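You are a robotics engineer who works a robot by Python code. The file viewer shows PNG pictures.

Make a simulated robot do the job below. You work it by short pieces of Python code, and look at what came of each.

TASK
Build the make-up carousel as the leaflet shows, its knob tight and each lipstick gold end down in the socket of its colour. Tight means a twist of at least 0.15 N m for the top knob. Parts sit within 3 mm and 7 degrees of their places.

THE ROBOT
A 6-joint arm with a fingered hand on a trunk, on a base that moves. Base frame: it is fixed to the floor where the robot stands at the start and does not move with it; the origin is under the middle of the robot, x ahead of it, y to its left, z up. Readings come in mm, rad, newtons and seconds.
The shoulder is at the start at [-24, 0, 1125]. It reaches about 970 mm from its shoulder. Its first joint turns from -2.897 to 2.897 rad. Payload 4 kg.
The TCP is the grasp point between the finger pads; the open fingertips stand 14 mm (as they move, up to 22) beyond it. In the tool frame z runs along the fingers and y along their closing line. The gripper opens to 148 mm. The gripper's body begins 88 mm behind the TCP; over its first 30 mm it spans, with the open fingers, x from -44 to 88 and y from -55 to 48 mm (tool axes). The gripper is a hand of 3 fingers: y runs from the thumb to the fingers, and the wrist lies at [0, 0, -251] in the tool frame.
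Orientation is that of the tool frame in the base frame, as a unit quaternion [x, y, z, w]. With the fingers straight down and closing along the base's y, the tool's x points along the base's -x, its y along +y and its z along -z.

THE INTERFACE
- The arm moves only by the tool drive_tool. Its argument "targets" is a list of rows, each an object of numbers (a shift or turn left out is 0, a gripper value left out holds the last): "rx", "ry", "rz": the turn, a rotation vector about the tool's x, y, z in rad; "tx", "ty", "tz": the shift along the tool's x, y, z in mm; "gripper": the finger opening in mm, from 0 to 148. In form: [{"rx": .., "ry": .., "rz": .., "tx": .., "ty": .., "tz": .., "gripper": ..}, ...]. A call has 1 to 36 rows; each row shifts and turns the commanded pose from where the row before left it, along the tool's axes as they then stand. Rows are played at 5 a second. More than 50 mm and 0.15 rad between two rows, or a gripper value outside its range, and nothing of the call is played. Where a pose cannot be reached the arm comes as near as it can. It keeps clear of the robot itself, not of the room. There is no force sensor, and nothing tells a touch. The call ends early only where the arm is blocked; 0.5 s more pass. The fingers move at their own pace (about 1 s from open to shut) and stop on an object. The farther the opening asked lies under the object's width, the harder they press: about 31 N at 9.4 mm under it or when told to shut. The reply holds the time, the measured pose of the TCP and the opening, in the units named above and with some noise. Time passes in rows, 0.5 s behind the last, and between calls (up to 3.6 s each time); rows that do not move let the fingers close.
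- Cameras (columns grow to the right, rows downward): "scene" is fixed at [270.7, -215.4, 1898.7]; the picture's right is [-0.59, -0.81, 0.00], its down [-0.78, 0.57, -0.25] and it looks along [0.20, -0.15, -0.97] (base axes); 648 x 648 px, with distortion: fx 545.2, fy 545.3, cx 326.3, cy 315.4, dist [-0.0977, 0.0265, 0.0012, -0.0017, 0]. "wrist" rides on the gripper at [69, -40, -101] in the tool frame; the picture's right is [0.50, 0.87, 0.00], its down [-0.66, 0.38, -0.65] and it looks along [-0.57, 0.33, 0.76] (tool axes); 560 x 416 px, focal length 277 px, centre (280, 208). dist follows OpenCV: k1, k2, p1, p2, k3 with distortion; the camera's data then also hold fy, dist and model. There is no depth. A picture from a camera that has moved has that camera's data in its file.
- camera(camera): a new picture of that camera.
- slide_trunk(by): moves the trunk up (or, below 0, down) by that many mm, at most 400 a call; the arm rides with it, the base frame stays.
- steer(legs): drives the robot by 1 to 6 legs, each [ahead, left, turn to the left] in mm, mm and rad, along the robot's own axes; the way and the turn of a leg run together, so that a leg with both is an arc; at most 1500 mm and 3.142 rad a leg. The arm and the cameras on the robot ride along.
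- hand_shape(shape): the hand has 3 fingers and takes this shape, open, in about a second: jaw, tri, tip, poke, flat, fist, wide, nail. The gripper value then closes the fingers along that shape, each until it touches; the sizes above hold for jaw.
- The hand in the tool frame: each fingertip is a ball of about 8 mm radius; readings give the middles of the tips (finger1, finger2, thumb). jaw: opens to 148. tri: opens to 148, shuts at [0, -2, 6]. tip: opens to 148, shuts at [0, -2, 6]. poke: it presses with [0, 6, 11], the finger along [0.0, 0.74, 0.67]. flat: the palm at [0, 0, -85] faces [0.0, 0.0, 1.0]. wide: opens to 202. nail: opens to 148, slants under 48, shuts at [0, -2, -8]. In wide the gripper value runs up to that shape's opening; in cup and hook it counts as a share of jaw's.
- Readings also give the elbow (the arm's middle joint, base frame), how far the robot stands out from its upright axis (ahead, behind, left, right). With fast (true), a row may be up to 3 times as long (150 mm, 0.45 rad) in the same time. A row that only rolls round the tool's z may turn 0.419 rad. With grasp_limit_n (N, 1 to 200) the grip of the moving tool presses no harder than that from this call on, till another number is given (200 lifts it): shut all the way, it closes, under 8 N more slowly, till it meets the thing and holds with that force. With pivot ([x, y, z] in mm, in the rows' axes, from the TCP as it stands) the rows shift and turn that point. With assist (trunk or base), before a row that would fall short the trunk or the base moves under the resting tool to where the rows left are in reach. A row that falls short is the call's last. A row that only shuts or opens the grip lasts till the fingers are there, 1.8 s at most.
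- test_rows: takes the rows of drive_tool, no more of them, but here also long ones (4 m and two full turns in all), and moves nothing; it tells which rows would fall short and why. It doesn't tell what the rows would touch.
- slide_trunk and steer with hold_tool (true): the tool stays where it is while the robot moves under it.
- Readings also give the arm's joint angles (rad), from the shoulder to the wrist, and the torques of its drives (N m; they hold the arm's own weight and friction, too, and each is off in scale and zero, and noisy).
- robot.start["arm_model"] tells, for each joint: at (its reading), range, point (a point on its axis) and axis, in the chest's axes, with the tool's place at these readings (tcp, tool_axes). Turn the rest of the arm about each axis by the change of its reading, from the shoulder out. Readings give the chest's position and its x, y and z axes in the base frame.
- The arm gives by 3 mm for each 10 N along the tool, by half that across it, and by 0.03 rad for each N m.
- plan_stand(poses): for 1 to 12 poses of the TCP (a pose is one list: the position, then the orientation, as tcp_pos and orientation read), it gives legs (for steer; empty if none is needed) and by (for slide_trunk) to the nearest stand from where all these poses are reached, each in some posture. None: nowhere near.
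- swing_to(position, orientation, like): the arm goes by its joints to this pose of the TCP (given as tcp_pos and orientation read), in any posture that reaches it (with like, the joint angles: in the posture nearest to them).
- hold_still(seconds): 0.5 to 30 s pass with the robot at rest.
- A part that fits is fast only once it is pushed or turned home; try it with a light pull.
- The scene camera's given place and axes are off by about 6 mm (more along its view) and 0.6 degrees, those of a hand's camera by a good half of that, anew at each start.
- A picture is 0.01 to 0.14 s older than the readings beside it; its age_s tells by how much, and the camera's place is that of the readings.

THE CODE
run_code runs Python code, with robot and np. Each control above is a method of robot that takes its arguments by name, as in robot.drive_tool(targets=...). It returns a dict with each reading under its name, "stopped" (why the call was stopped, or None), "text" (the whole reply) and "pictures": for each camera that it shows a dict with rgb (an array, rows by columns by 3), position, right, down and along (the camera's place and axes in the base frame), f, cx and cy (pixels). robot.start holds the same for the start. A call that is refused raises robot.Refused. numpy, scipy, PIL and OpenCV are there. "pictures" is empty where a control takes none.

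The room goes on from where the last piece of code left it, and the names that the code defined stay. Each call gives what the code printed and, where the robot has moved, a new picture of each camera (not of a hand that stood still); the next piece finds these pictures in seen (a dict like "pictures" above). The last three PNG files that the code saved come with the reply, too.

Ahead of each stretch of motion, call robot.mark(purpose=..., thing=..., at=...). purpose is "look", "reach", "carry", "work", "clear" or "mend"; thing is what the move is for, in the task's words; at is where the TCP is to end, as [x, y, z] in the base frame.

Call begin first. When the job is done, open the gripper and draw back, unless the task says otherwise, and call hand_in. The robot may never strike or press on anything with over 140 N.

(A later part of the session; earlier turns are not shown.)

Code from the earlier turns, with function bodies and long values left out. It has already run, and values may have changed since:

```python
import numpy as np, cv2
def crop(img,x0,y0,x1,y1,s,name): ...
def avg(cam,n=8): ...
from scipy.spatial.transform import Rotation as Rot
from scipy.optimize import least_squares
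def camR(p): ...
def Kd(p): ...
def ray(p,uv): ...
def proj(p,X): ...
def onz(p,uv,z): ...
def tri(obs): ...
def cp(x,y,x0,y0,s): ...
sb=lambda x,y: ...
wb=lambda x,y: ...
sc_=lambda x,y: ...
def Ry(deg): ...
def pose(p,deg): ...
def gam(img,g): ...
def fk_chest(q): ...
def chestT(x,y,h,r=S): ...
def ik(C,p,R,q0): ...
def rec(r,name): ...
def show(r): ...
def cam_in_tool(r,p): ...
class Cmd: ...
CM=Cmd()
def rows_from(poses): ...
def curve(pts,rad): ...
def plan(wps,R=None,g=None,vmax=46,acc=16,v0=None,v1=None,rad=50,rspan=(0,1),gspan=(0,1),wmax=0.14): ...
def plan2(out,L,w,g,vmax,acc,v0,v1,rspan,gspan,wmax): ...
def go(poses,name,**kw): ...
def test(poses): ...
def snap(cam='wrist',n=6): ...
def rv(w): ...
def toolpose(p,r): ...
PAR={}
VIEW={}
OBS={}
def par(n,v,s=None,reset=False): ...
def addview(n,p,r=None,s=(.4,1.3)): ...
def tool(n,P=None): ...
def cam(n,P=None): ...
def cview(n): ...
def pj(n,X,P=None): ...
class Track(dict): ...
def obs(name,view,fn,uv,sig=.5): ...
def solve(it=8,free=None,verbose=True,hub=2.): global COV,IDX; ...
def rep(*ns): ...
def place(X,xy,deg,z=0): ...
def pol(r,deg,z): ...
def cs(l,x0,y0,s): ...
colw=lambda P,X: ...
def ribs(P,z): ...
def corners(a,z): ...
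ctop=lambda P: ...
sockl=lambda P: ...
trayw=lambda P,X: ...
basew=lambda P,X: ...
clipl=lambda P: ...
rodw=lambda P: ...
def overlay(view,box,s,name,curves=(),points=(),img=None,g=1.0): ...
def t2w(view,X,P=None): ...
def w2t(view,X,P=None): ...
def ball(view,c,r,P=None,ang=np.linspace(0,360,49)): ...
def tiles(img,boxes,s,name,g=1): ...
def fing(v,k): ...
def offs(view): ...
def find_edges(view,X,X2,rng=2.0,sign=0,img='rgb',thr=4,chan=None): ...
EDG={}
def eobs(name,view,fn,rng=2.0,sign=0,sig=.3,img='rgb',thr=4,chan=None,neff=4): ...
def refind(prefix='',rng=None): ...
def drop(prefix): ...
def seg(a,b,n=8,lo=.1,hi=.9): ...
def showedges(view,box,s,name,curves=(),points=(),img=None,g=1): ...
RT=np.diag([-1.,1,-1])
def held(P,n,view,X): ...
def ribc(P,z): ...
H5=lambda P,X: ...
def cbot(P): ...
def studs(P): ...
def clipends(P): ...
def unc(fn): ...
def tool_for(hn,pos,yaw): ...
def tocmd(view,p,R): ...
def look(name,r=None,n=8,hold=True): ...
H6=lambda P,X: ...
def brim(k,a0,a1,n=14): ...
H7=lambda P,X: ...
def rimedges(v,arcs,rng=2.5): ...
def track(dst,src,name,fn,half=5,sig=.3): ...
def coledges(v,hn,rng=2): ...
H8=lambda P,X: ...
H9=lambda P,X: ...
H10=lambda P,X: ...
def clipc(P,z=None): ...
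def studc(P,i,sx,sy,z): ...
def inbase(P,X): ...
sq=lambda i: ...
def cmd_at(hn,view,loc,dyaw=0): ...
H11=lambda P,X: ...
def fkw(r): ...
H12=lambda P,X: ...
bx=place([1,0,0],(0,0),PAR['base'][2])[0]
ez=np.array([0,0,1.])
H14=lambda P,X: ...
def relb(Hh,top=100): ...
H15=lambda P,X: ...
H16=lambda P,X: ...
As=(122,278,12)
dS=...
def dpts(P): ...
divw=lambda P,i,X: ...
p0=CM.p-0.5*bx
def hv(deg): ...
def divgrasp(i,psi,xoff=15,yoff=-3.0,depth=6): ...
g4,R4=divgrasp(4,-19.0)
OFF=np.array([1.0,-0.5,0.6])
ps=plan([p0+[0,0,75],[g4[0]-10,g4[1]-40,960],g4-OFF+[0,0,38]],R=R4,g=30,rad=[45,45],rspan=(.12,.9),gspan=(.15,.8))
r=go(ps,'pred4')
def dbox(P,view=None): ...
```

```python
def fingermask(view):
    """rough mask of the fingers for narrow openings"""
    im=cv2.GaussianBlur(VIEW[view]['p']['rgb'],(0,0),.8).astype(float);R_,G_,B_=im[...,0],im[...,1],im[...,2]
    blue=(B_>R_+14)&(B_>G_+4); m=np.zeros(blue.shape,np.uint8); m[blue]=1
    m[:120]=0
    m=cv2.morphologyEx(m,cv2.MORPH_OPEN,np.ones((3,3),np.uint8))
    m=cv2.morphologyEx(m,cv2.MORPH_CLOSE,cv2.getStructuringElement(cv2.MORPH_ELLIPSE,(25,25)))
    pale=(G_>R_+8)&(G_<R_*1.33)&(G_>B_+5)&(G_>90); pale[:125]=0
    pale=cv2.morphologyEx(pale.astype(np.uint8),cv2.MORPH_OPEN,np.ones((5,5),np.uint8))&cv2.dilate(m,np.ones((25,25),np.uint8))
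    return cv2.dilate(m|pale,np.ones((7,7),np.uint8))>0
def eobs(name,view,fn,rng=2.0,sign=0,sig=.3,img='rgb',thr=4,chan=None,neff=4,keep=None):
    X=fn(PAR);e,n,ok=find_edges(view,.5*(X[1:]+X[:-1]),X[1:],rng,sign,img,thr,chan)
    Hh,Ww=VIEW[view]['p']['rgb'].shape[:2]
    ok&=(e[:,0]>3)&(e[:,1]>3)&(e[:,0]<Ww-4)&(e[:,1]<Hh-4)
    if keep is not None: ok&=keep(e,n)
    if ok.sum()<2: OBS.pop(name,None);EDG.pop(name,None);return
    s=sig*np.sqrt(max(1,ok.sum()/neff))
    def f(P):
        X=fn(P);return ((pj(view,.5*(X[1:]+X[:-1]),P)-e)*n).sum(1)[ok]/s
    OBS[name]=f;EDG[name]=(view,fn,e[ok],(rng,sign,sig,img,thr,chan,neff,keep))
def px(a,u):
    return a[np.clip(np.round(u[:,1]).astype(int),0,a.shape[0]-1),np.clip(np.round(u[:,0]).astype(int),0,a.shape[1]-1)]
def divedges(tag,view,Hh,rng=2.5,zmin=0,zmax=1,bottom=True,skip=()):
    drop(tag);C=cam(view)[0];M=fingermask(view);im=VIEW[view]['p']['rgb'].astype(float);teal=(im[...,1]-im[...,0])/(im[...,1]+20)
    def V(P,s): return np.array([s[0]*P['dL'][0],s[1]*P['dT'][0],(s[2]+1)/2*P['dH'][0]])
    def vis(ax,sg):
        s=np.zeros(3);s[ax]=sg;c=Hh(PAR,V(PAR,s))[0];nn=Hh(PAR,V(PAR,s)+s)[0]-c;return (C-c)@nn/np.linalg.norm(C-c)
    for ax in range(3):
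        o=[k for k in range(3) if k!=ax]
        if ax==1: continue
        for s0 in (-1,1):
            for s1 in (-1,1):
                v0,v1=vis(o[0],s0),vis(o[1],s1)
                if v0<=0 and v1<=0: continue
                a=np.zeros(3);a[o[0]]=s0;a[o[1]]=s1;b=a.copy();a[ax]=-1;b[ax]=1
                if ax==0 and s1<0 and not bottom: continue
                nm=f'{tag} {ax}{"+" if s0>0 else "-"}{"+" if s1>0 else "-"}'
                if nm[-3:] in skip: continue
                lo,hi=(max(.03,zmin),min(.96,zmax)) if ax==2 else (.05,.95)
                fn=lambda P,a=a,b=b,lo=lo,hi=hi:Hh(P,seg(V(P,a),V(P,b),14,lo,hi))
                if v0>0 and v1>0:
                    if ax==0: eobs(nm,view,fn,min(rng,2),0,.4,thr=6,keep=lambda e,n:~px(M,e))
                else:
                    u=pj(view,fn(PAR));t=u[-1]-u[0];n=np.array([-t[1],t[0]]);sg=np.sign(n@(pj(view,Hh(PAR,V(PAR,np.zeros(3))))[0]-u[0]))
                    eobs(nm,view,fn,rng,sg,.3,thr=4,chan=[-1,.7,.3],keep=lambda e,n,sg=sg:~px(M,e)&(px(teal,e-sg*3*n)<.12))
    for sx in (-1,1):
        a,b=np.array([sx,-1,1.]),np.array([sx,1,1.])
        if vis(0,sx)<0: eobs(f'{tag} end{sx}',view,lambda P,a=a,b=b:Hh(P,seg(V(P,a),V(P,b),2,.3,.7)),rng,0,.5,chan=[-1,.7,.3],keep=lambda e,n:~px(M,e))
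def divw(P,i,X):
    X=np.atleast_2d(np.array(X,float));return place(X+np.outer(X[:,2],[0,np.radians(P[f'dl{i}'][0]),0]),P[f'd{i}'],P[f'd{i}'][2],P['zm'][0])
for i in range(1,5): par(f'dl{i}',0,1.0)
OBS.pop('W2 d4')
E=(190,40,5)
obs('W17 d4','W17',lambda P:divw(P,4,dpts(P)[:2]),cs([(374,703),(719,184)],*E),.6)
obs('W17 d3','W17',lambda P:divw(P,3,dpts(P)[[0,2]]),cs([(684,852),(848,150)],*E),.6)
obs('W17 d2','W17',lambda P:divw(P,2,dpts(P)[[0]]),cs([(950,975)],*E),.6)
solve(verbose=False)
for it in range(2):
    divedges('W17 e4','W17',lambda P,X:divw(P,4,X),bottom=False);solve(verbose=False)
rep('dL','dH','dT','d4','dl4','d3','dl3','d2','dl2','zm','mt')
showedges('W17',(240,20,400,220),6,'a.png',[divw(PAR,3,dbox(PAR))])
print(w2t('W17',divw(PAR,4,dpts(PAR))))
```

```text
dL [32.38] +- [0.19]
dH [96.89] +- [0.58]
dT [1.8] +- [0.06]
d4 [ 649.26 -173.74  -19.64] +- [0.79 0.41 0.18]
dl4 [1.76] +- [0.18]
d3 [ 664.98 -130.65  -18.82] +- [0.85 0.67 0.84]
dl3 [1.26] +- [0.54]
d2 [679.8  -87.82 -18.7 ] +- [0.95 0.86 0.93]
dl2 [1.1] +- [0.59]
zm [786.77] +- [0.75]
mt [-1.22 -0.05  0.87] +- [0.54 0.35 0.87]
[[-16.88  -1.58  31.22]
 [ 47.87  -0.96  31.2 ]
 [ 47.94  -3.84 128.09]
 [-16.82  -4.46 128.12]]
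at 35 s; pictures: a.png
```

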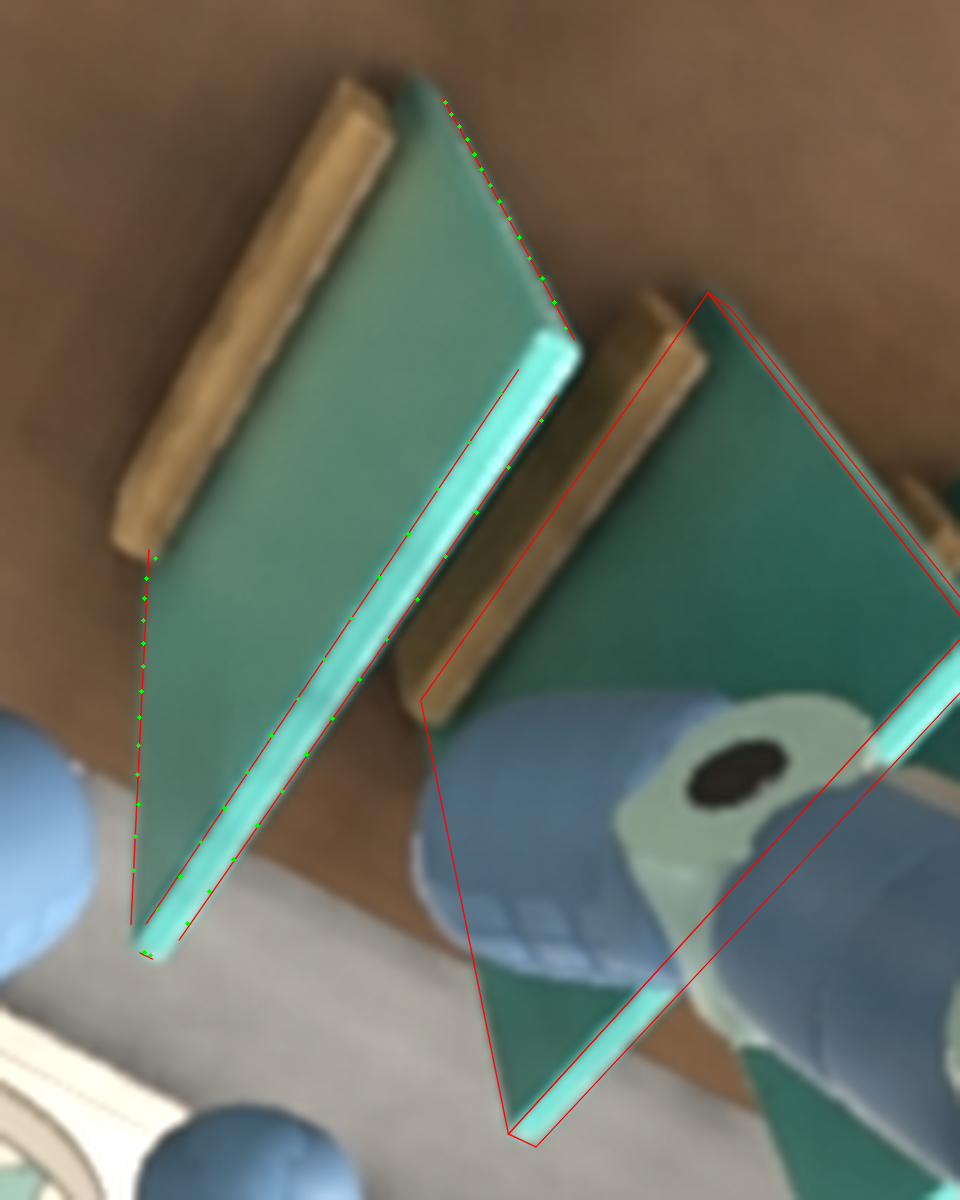

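```python
m=w2t('W17',divw(PAR,4,[0,0,PAR['dH'][0]]))[0];print(m)
tg=CM.p+CM.R.apply([m[0]-15.5,m[1]+2.7,m[2]+6])
Rg=Rot.from_euler('z',-.5,degrees=True)*CM.R
ps=plan([tg],R=Rg,g=18,vmax=16,acc=7,gspan=(.3,1))
r=go(ps,'d4down')
W18=look('W18',r,hold=False)
divedges('W18 e4','W18',lambda P,X:divw(P,4,X),bottom=False);solve(verbose=False)
divedges('W18 e4','W18',lambda P,X:divw(P,4,X),bottom=False);solve(verbose=False)
rep('dL','dH','dT','d4','dl4');print(w2t('W18',divw(PAR,4,dpts(PAR))))
showedges('W18',(220,30,400,260),5,'a.png',[divw(PAR,3,dbox(PAR))])
```

```text
[15.49 -1.27 31.21]
d4down rows 4 stopped None t 35.9 cmd [ 665.77 -171.59  878.82] err [ 1.83 -1.51  1.28] rot err mrad [ 1.97 -0.34 -1.47] gap 18.2
   tips [[9.9, 6.3, 3.2], [-11.7, 6.4, 3.1], [0.3, -14.0, 4.9]] j [-0.628, 0.864, 0.0, 1.239, -0.098, 0.934, -0.969] tq [-0.94, -24.95, -0.92, -7.44, 0.11, 0.05, 0.05]
W18 offs [ 1.83 -1.21  1.38] [ 1.   -0.93 -1.57] tips [[9.9, 6.3, 3.2], [-11.7, 6.4, 3.1], [0.3, -14.0, 4.9]] gap 18.2 tq [-0.94, -24.95, -0.92, -7.44, 0.11, 0.05, 0.05]
dL [32.44] +- [0.18]
dH [97.21] +- [0.56]
dT [1.81] +- [0.04]
d4 [ 649.82 -173.48  -19.63] +- [0.74 0.33 0.16]
dl4 [1.64] +- [0.13]
[[-16.51  -3.47  -4.58]
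 [ 48.36  -3.43  -4.61]
 [ 48.41  -6.32  92.6 ]
 [-16.46  -6.36  92.63]]
at 36 s; pictures: scene, wrist, a.png
```

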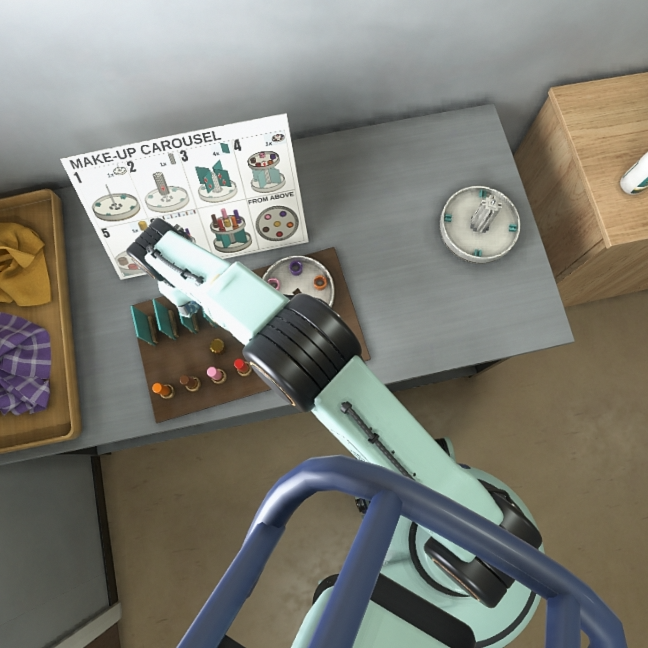

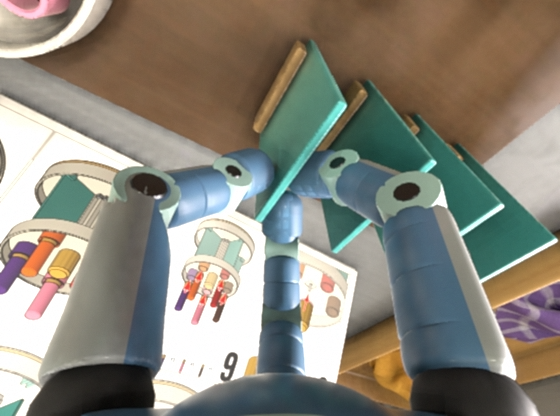

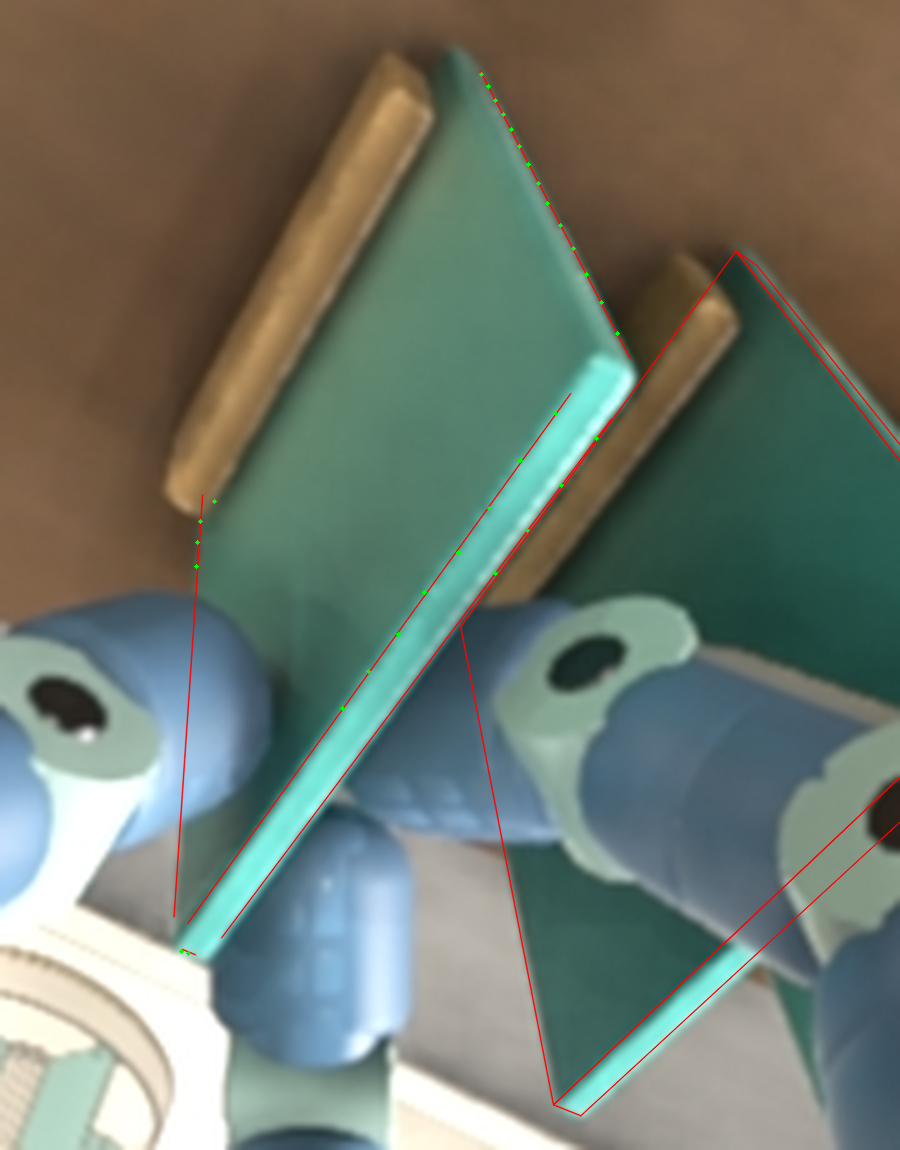

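```python
def capfit(view,uv,k,w):
    s=least_squares(lambda x:pj(view,t2w(view,fing([x[0],w,x[1]],k)))[0]-uv,[40,-10]);return s.x
for w in (9,10.5):
    print('f1',capfit('W18',(337.5,162),'f1',w),capfit('W18',(406,191),'f1',w+2.5),'th',capfit('W18',(233,171),'th',w),capfit('W18',(148,187),'th',w+2.5))
    print('gap29 f1',capfit('W17',(362.5,148.5),'f1',w),capfit('W17',(431,185),'f1',w+2.5),'th',capfit('W17',(215,161),'th',w),capfit('W17',(127,181),'th',w+2.5))
    print('open',capfit('W0',(488,104),'f1',w),capfit('W0',(511,177),'f1',w+2.5))
```

```text
f1 [29.87 -9.23] [ 45.75 -40.33] th [ 26.28 -13.18] [ 48.29 -41.  ]
gap29 f1 [40.07 -7.88] [ 51.78 -41.61] th [ 33.67 -12.19] [ 53.36 -41.83]
open [ 78.78 -14.51] [ 66.48 -48.38]
f1 [ 30.1  -11.52] [ 45.57 -41.91] th [ 26.63 -15.4 ] [ 48.08 -42.58]
gap29 f1 [ 40.04 -10.21] [ 51.44 -43.15] th [ 33.83 -14.44] [ 53.01 -43.39]
open [ 77.78 -16.67] [ 65.75 -49.74]
at 36 s; pictures: none, as the robot has not moved
```

```python
p=CM.p+CM.R.apply([0,-.3,3.2])
r=go([(p,CM.R,None),(p,CM.R,0.)],'d4close',grasp_limit_n=15)
W19=look('W19',r,hold=False)
def initheld(n,view,Hh,sig=(3,3,3,4,4,4)):
    X=w2t(view,Hh(PAR,np.r_[[[0,0,0]],np.eye(3)]));Rm=(X[1:]-X[0]).T;U,_,Vt=np.linalg.svd(Rm);Rm=U@Vt
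    par(n,np.r_[X[0],np.degrees(Rot.from_matrix(Rm@RT).as_rotvec())],sig,True)
initheld('h19','W19',lambda P,X:divw(P,4,X))
H19=lambda P,X:held(P,'h19','W19',X)
overlay('W19',(220,30,400,260),5,'a.png',[H19(PAR,dbox(PAR))])
```

```text
d4close rows 2 stopped None t 37.0 cmd [ 665.67 -171.87  875.62] err [ 0.43 -1.73  0.88] rot err mrad [ 1.97 -0.34 -1.47] gap 2.7
   tips [[8.0, 4.5, 5.5], [-6.8, 4.8, 7.1], [-0.1, -12.2, 7.1]] j [-0.628, 0.867, 0.0, 1.239, -0.098, 0.929, -0.969] tq [-0.92, -24.26, -0.85, -7.73, 0.07, 0.09, 0.05]
W19 offs [ 0.69 -1.28  0.5 ] [ 0.88 -0.16 -1.72] tips [[8.0, 4.5, 5.5], [-6.8, 4.8, 7.1], [-0.1, -12.2, 7.1]] gap 2.7 tq [-0.92, -24.26, -0.85, -7.73, 0.07, 0.09, 0.05]
at 37 s; pictures: scene, wrist, a.png
```

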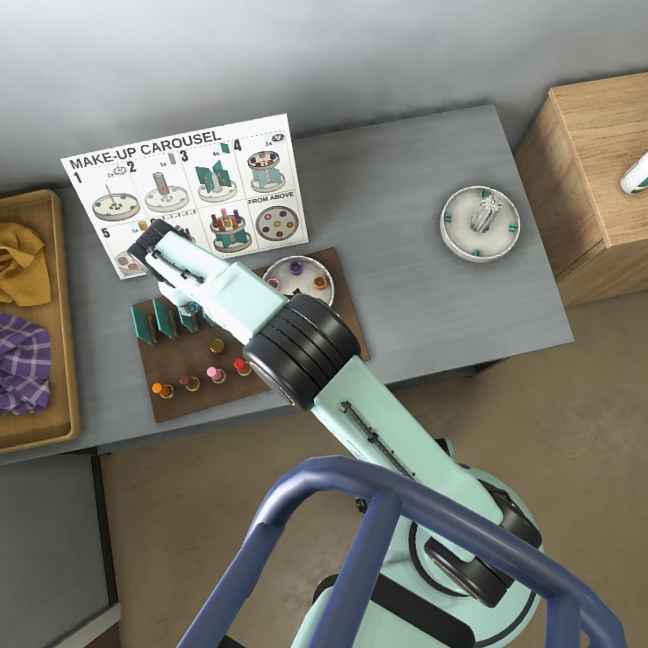

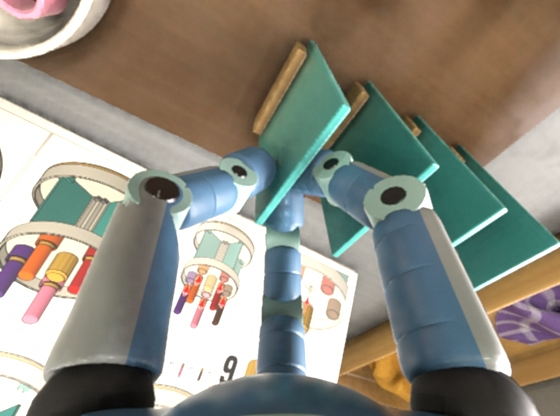

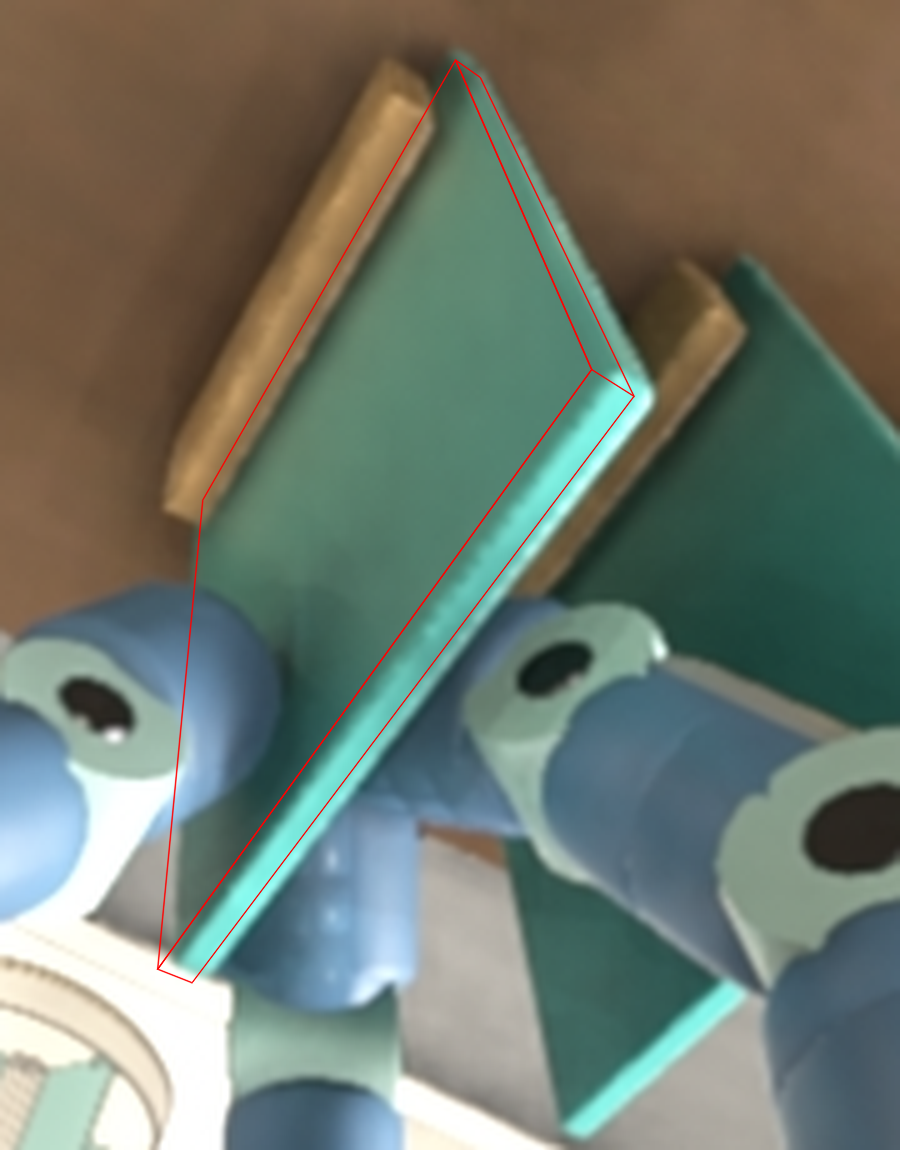

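```python
def heldfit(hn,view,rngs=(5,3,2),**kw):
    Hh=lambda P,X:held(P,hn,view,X)
    for g in rngs:
        divedges(view+' h',view,Hh,g,**kw);solve(free=[hn],verbose=False)
    return Hh
heldfit('h19','W19',bottom=False);print(PAR['h19'])
def slot_target(phi,z,rad=None):
    rad=PAR['ca'][0]+1.0+PAR['dL'][0] if rad is None else rad
    return basew(PAR,pol(rad,phi,z))[0],PAR['base'][2]+phi
pos,yw=slot_target(0,108);p,R=tool_for('h19',pos,yw);print(p,R.as_euler('zyx',degrees=True))
p=p-OFF
robot.mark(purpose='carry',thing='divider',at=[float(x) for x in p-[0,0,108]])
ps=plan([CM.p+[0,0,75],[p[0]+25,p[1]+170,p[2]+18],p+[0,0,20],p],R=R,rad=[42,100,18],rspan=(.1,.85),acc=11,v1=2)
print([x[0] for x in ps[:5]],len(ps))
r=go(ps,'d4carry')
W20=look('W20',r)
par('h20',PAR['h19'],(3,3,3,4,4,4));H20=lambda P,X:held(P,'h20','W20',X)
par('colb',[0,0,0,0,0],[.5,.5,.4,.4,1.])
def colB(P,X):
    X=np.atleast_2d(np.array(X,float));c=P['colb'];return basew(P,place(X,c[:2],c[4])+np.outer(X[:,2]/100,[c[2],c[3],0]))
overlay('W20',(220,0,420,240),5,'a.png',[H20(PAR,dbox(PAR))],[colB(PAR,ribc(PAR,PAR['cH'][0])),rodw(PAR),basew(PAR,clipc(PAR))],img=W20['dark'])
```

```text
[16.6  -7.24 89.55  2.52  0.15  0.23]
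[ 513.85 -798.2   996.54] [-134.93    1.9  -178.33]
[array([ 665.67, -171.87,  884.66]), array([ 665.67, -171.87,  904.04]), array([ 664.35, -176.59,  933.06]), array([ 655.85, -206.89,  955.28]), array([ 643.93, -249.42,  961.39])] 20
d4carry rows 20 stopped None t 41.5 cmd [ 512.85 -797.7   995.94] err [-0.05 -1.5  -0.64] rot err mrad [2.72 0.36 3.02] gap 3.3
   tips [[5.4, 4.0, 5.4], [-5.4, 3.7, 4.6], [0.0, -9.3, 5.2]] j [0.428, 0.897, 0.0, 0.787, 0.103, 1.34, -1.658] tq [1.99, -26.22, -0.84, -9.32, 0.08, 0.16, 0.07]
W20 offs [ 0.86 -1.1   0.19] [2.44 0.81 2.8 ] tips [[5.6, 3.5, 4.9], [-4.5, 3.9, 5.7], [0.2, -10.8, 6.3]] gap 3.1 tq [1.87, -26.06, -0.88, -8.76, 0.17, 0.05, 0.06]
at 42 s; pictures: scene, wrist, a.png
```

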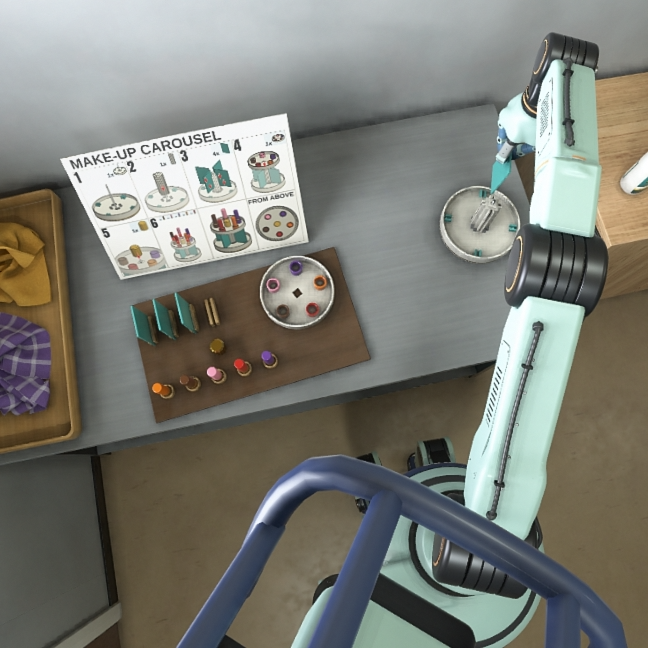

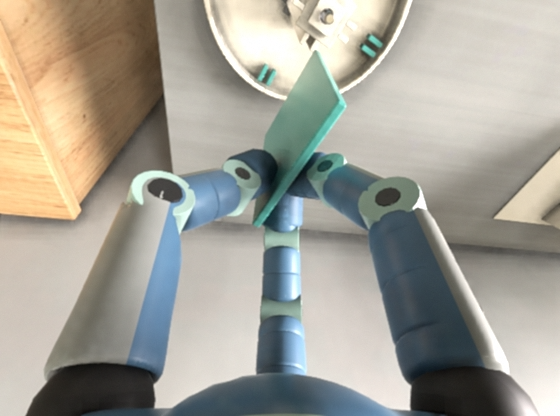

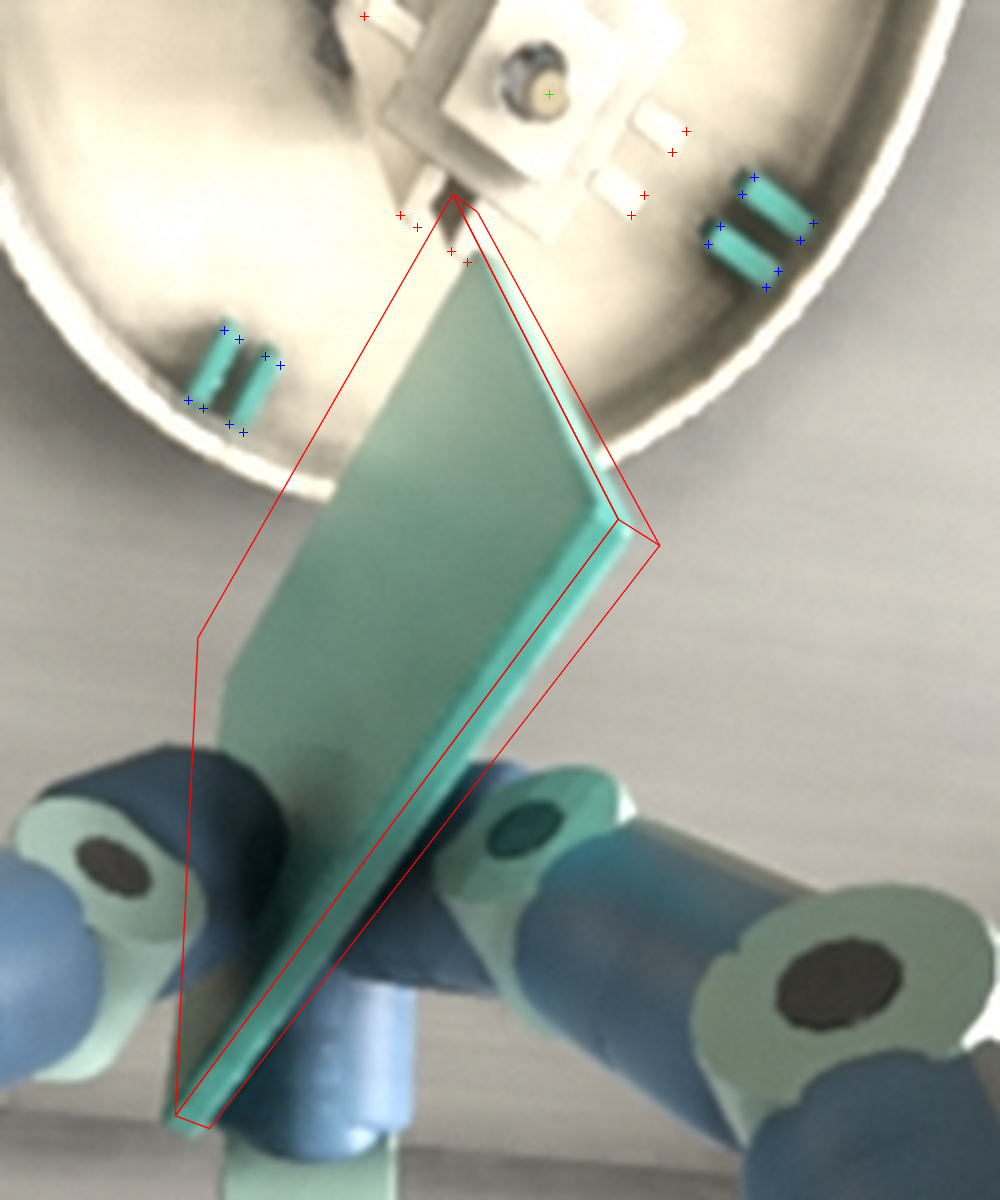

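```python
F=(220,0,5)
def dcorn(P):
    L,H,T=P['dL'][0],P['dH'][0],P['dT'][0]
    return np.array([[-L,-T,0],[L,-T,0],[-L,-T,H],[-L,T,H],[L,-T,H],[L,T,H]])
obs('W20 dc','W20',lambda P:H20(P,dcorn(P)),cs([(476,250),(225,682),(597,510),(632,535),(165,1125),(195,1138)],*F),.8)
solve(free=['h20'],verbose=False);heldfit('h20','W20',(2.5,2));print(PAR['h20'])
showedges('W20',(220,0,420,240),5,'a.png',[H20(PAR,dbox(PAR))],img=W20['dark'])
W21=look('W21')
tiles(np.hstack([W20['rgb'],W21['rgb']]),[(240,30,360,235),(800,30,920,235)],5,'b.png')
```

```text
[13.08 -1.17 89.2  -1.83 -1.76 -0.39]
W21 offs [ 0.81 -1.1   0.18] [2.51 0.82 2.8 ] tips [[5.6, 3.5, 4.9], [-6.2, 2.5, 4.1], [0.2, -10.8, 6.3]] gap 3.1 tq [2.05, -25.9, -0.62, -9.11, 0.16, 0.11, 0.05]
at 42 s; pictures: scene, wrist, a.png, b.png
```

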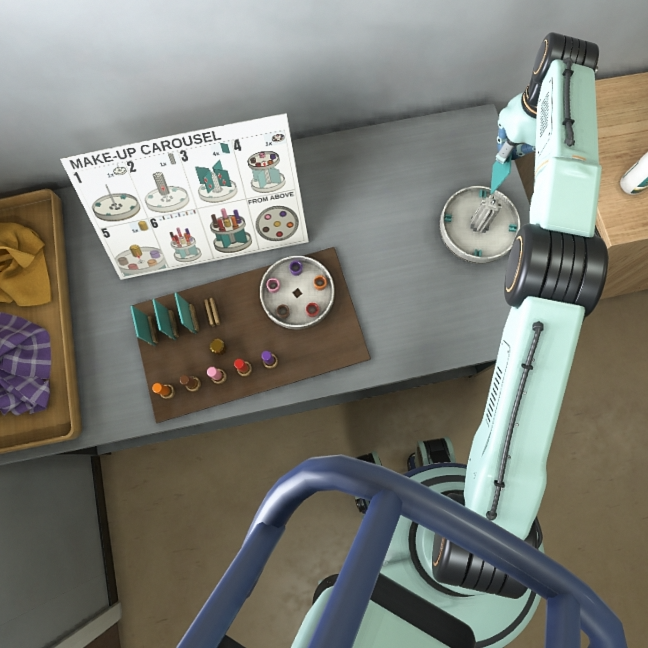

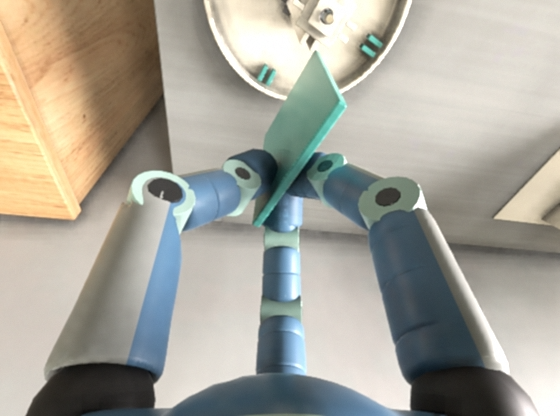

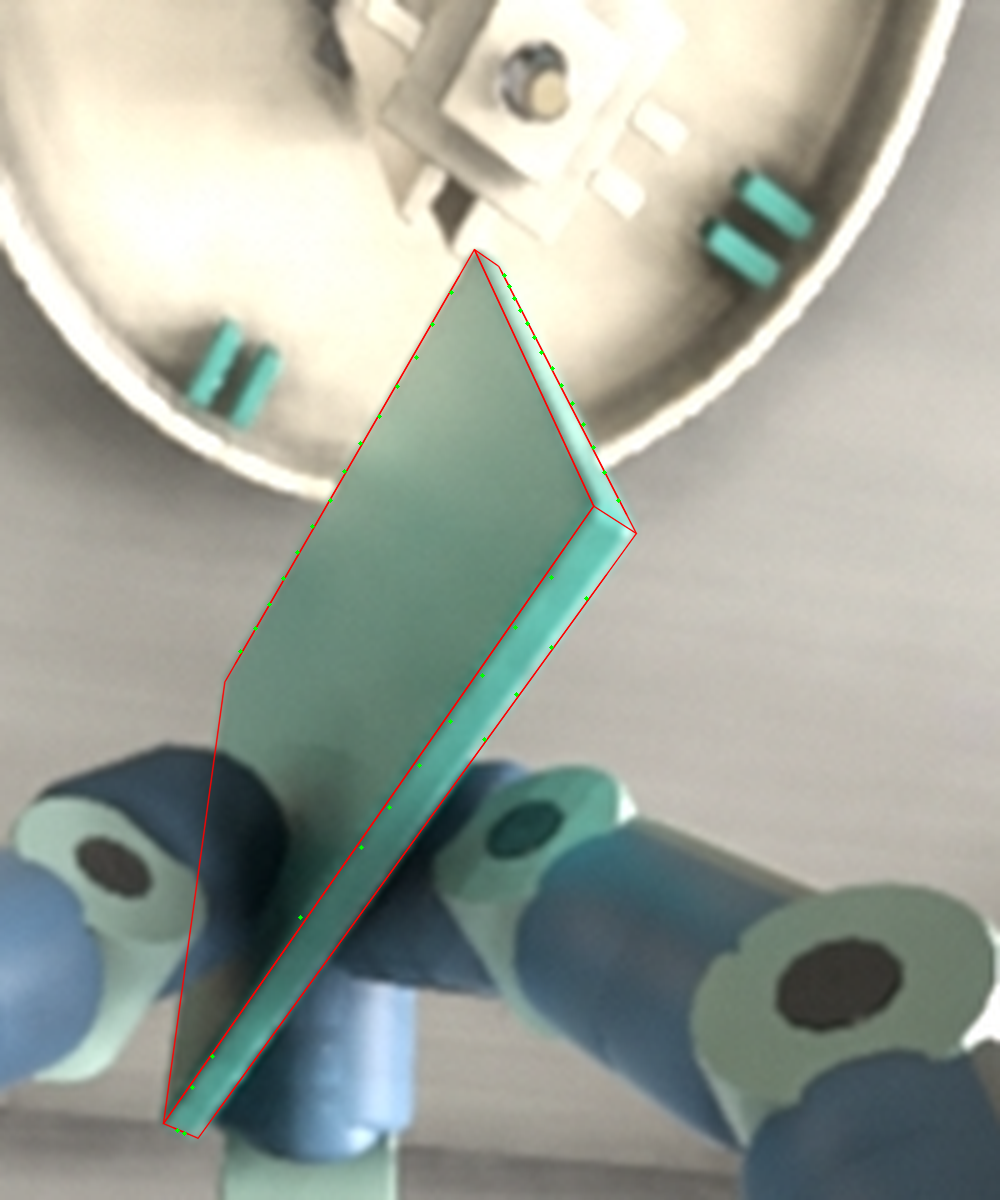

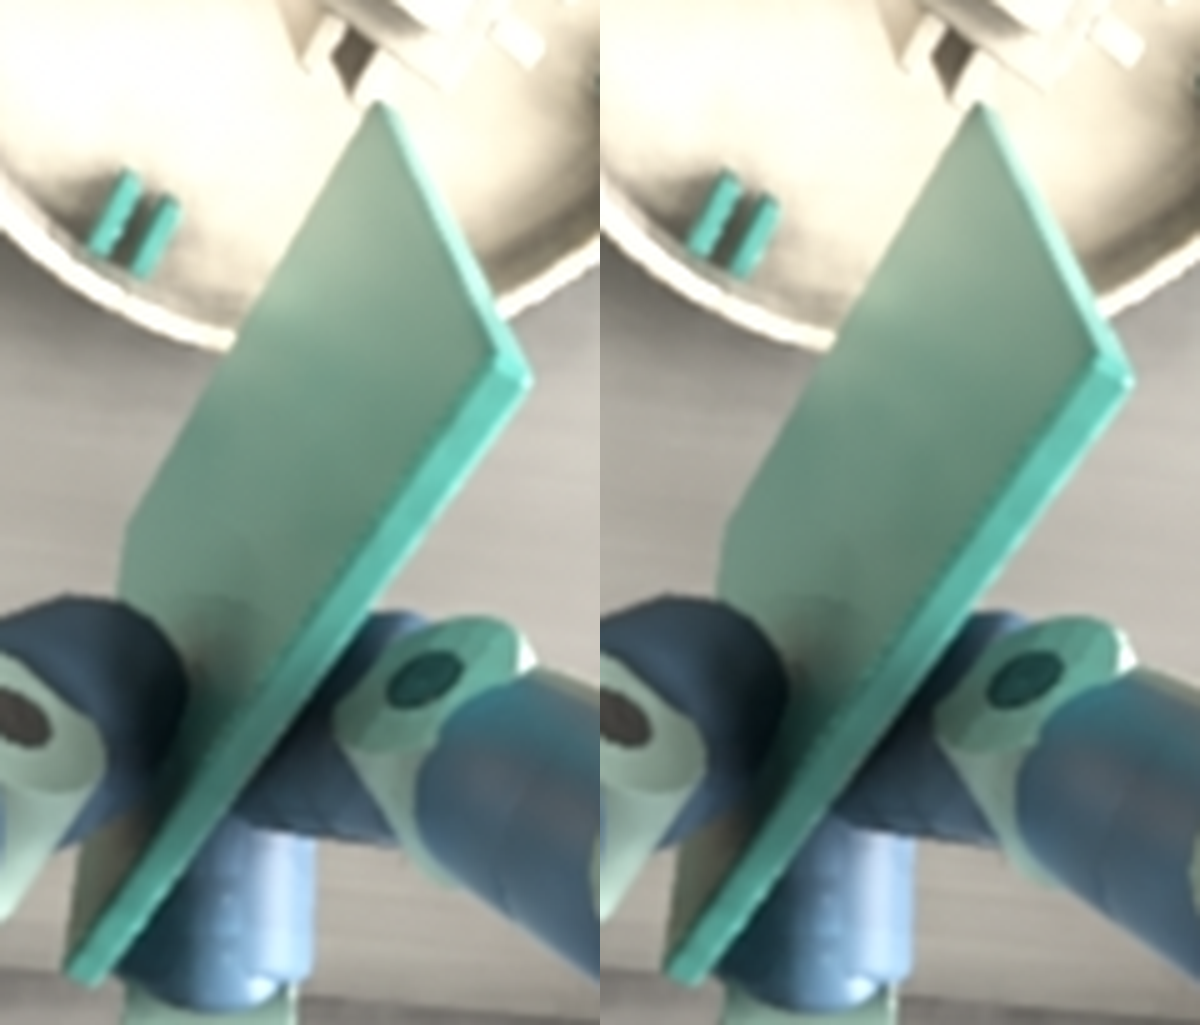

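```python
def enh(img,g=3.0): return gam(img,g)
overlay('W20',(275,0,365,60),14,'a.png',points=[colB(PAR,np.r_[ribc(PAR,PAR['cH'][0]),corners(PAR['ca'][0],PAR['cH'][0])]),rodw(PAR)],img=enh(W20['dark'],2.2))
```

```text
at 42 s; pictures: a.png
```

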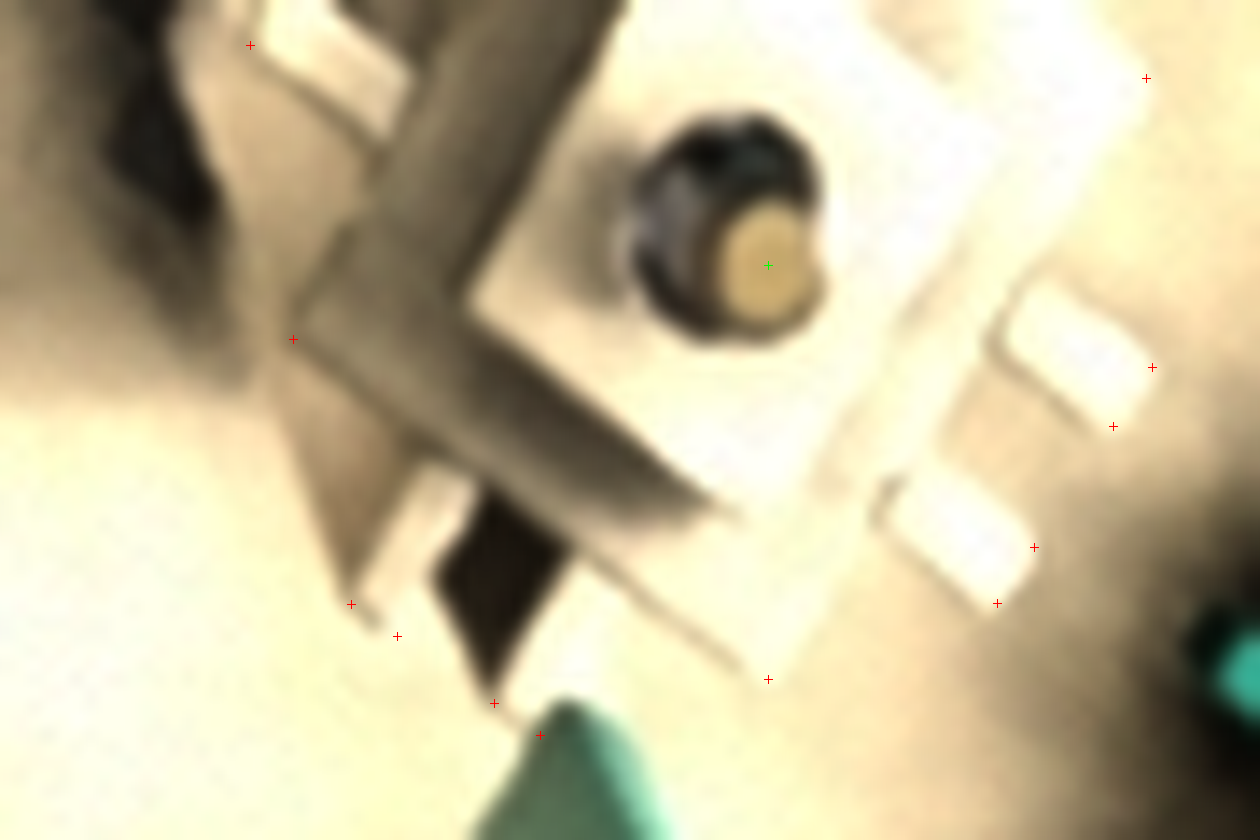

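```python
G=(275,0,14)
obs('W20 ribs','W20',lambda P:colB(P,np.r_[ribc(P,P['cH'][0])[[11,9,4,5,6,7,12]],corners(P['ca'][0],P['cH'][0])[[3]]]),cs([(347,600),(491,703),(1160,373),(1118,438),(1040,552),(995,615),(252,48),(288,335)],*G),.5)
obs('W20 rod','W20',lambda P:rodw(P)[1],cp(768,264,*G),.3)
def autorim(v,rng=2.5,avoid=()):
    drop(v+' rim');M=fingermask(v);im=VIEW[v]['p']['rgb'].astype(float)
    teal=cv2.dilate((((im[...,1]-im[...,0])/(im[...,1]+20))>.06).astype(np.uint8),np.ones((9,9),np.uint8))>0
    C=inbase(PAR,cam(v)[0])[0];Ro=PAR['bRo'][0]
    def keep(e,n): return ~px(M,e)&~px(teal,e)
    for a0 in range(0,360,45):
        if any(a0==x for x in avoid): continue
        eobs(f'{v} rimo{a0}',v,brim('bRo',a0,a0+45,8),rng,-1,.3,neff=2,keep=keep,thr=8)
def autoclips(v,which=(0,1,2,3),rng=2):
    drop(v+' clp');M=fingermask(v)
    for k in which:
        for j in range(4):
            # long top edges of the two walls; only those with no side face showing
            i=8*k+2*j;X=clipc(PAR)[i:i+2];sg=1 if j%2 else -1
            nrm=place([0,sg,0],(0,0),90*k)[0];C=inbase(PAR,cam(v)[0])[0]
            z=None if (C-X[0])@nrm<0 else 0
            if z==0 and j in (1,2): continue
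            eobs(f'{v} clp{k}{j}',v,lambda P,i=i,z=z:basew(P,seg(*clipc(P,z)[i:i+2],4,.15,.85)),rng,-sg,.4,chan=[-1,.7,.3],neff=1,keep=lambda e,n:~px(M,e))
autorim('W20');autoclips('W20',(0,1));solve(verbose=False);heldfit('h20','W20',(2,));solve(verbose=False)
rep('dL','dH','dT','h20','colb','base','bzf','mt','mr')
def incol(P,X,phi):
    c=P['colb'];Y=inbase(P,X);Y=Y-np.outer(np.clip(Y[:,2],0,100)/100,[c[2],c[3],0])-[c[0],c[1],0];return place(Y,(0,0),-phi-c[4])
def divrel(Hh,phi):
    for nm,i in (('inner foot',2),('outer foot',3),('inner top',1)):
        print('  ',nm,*unc(lambda P:incol(P,Hh(P,dpts(P)[i]),phi) if i!=3 else place(inbase(P,Hh(P,dpts(P)[i])),(0,0),-phi)))
divrel(H20,0)
showedges('W20',(195,0,420,130),6,'a.png',img=W20['dark'])
def slot_cmd(hn,view,phi,z,dr=1.1,lat=0):
    c=PAR['colb'];top=np.array([c[0]+c[2],c[1]+c[3],0])
    a=top+place([PAR['ca'][0]+dr,lat,z],(0,0),phi+c[4])[0]
    b_=place([79,0,z],(0,0),phi)[0];d=(b_-a)/np.linalg.norm(b_-a)
    return tocmd(view,*tool_for(hn,basew(PAR,a+d*PAR['dL'][0])[0],PAR['base'][2]+np.degrees(np.arctan2(d[1],d[0]))))
p,R=slot_cmd('h20','W20',0,103);print(p-CM.p,(R*CM.R.inv()).as_rotvec())
```

```text
dL [32.47] +- [0.17]
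dH [97.31] +- [0.5]
dT [1.72] +- [0.03]
h20 [13.26 -1.37 89.1  -1.77 -1.75 -0.29] +- [0.55 0.33 0.77 0.12 0.15 0.17]
colb [ 0.12  0.04  0.08  0.03 -0.49] +- [0.33 0.33 0.32 0.32 0.3 ]
base [ 467.24 -756.05  -45.32] +- [0.59 0.23 0.07]
bzf [799.14] +- [0.83]
mt [-0.89 -0.22  0.71] +- [0.51 0.33 0.77]
mr [ 1.55 -5.77 -5.49] +- [0.73 0.85 0.64]
   inner foot [ 17.24   5.22 107.02] [0.21 0.3  0.75]
   outer foot [ 82.4    5.8  109.13] [0.42 0.28 0.76]
   inner top [ 14.23  -2.19 204.  ] [0.24 0.34 0.71]
[ 0.4   1.14 -5.6 ] [-0.03  0.08 -0.01]
at 42 s; pictures: a.png
```

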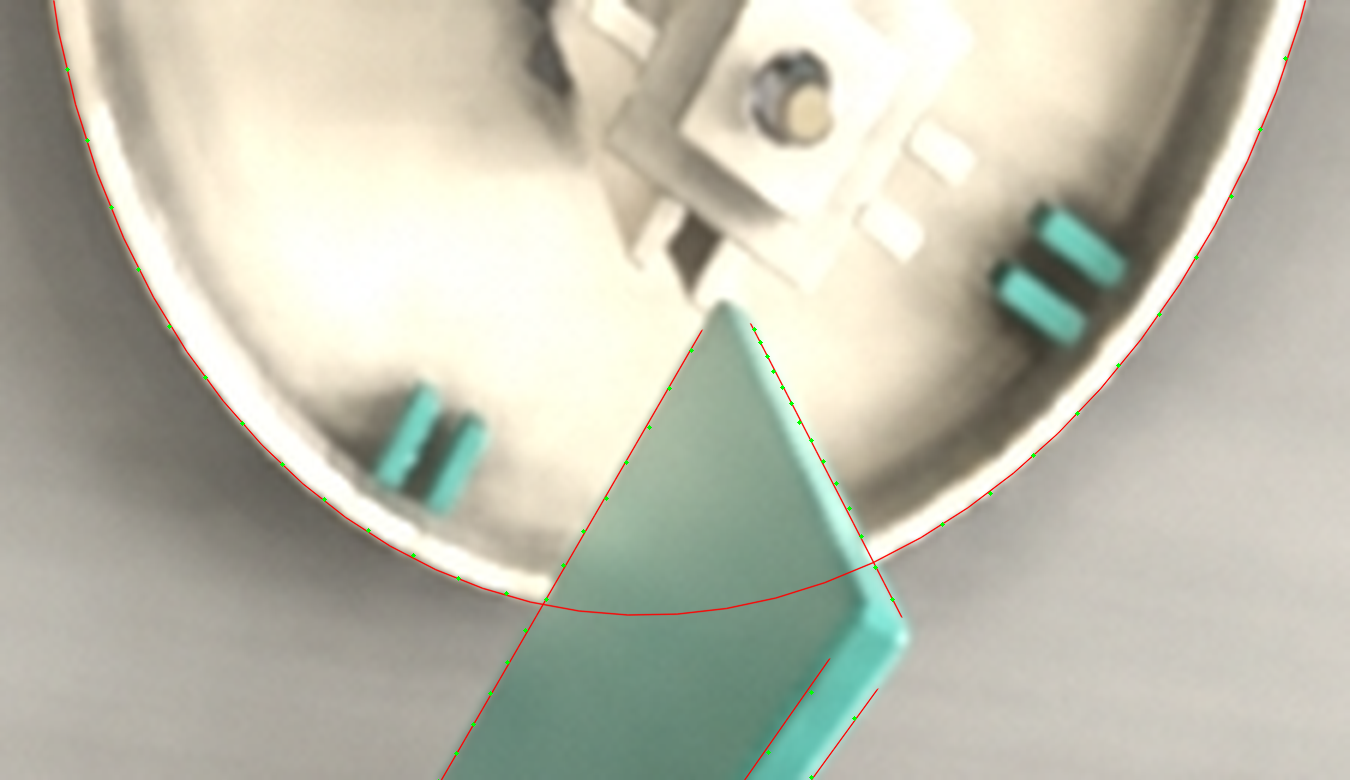

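```python
def autoclips(v,which=(0,1,2,3),rng=2):
    drop(v+' clp');M=fingermask(v)
    for k in which:
        for j in range(4):
            i=8*k+2*j;X=clipc(PAR)[i:i+2];sg=1 if j%2 else -1
            nrm=place([0,sg,0],(0,0),90*k)[0];C=inbase(PAR,cam(v)[0])[0]
            z=None if (C-X[0])@nrm<0 else 0
            if z==0: continue
            eobs(f'{v} clp{k}{j}',v,lambda P,i=i,z=z:basew(P,seg(*clipc(P,z)[i:i+2],4,.15,.85)),rng,sg,.4,chan=[-1,.7,.3],neff=1,keep=lambda e,n:~px(M,e))
def steps(p,R,n):
    w=(CM.R.inv()*R).as_rotvec();return [(CM.p+(p-CM.p)*f,CM.R*Rot.from_rotvec(w*f),None) for f in {1:[1],2:[.7,1],3:[.45,.85,1]}[n]]
p,R=slot_cmd('h20','W20',0,103.5,1.6)
r=go(steps(p,R,3),'d4align')
def divlook(v,prev,phi,clips,hold=True,r=None,**kw):
    w=look(v,r,hold=hold);hn='h'+v[1:];par(hn,PAR['h'+prev[1:]],(2,2,1,3,3,3))
    autorim(v);autoclips(v,clips);solve(free=['vt_'+v,'vr_'+v],verbose=False)
    Hh=heldfit(hn,v,(3,2),**kw);return w,Hh
W22,H22=divlook('W22','W20',0,(0,1))
solve(verbose=False);print(PAR['h22']);divrel(H22,0)
showedges('W22',(195,0,420,240),5,'b.png',img=W22['dark'])
overlay('W22',(275,0,365,75),14,'a.png',[H22(PAR,dbox(PAR))],points=[colB(PAR,np.r_[ribc(PAR,PAR['cH'][0]),corners(PAR['ca'][0],PAR['cH'][0])]),rodw(PAR)],img=enh(W22['dark'],2.2))
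```

```text
d4align rows 3 stopped None t 43.5 cmd [ 513.6  -796.92  990.84] err [-0.4  -1.18  1.16] rot err mrad [ 1.13 -1.94  0.74] gap 1.9
   tips [[6.1, 3.5, 4.5], [-5.5, 4.7, 5.1], [0.1, -10.2, 6.7]] j [0.398, 0.93, 0.0, 0.73, 0.023, 1.386, -1.597] tq [1.67, -25.7, -0.67, -9.21, 0.08, 0.16, 0.09]
W22 offs [ 0.35 -1.24  0.14] [ 0.76 -2.45  1.  ] tips [[6.1, 3.5, 4.5], [-5.5, 4.7, 5.1], [0.1, -10.2, 6.7]] gap 2.1 tq [1.86, -26.36, -0.75, -8.68, 0.08, 0.09, 0.05]
[12.93  0.54 89.22 -2.44 -2.07 -0.14]
   inner foot [ 15.39   2.12 102.84] [0.31 0.34 0.78]
   outer foot [ 80.55   1.75 103.4 ] [0.46 0.27 0.8 ]
   inner top [ 14.57   0.79 200.06] [0.37 0.42 0.75]
at 44 s; pictures: scene, wrist, b.png, a.png
```

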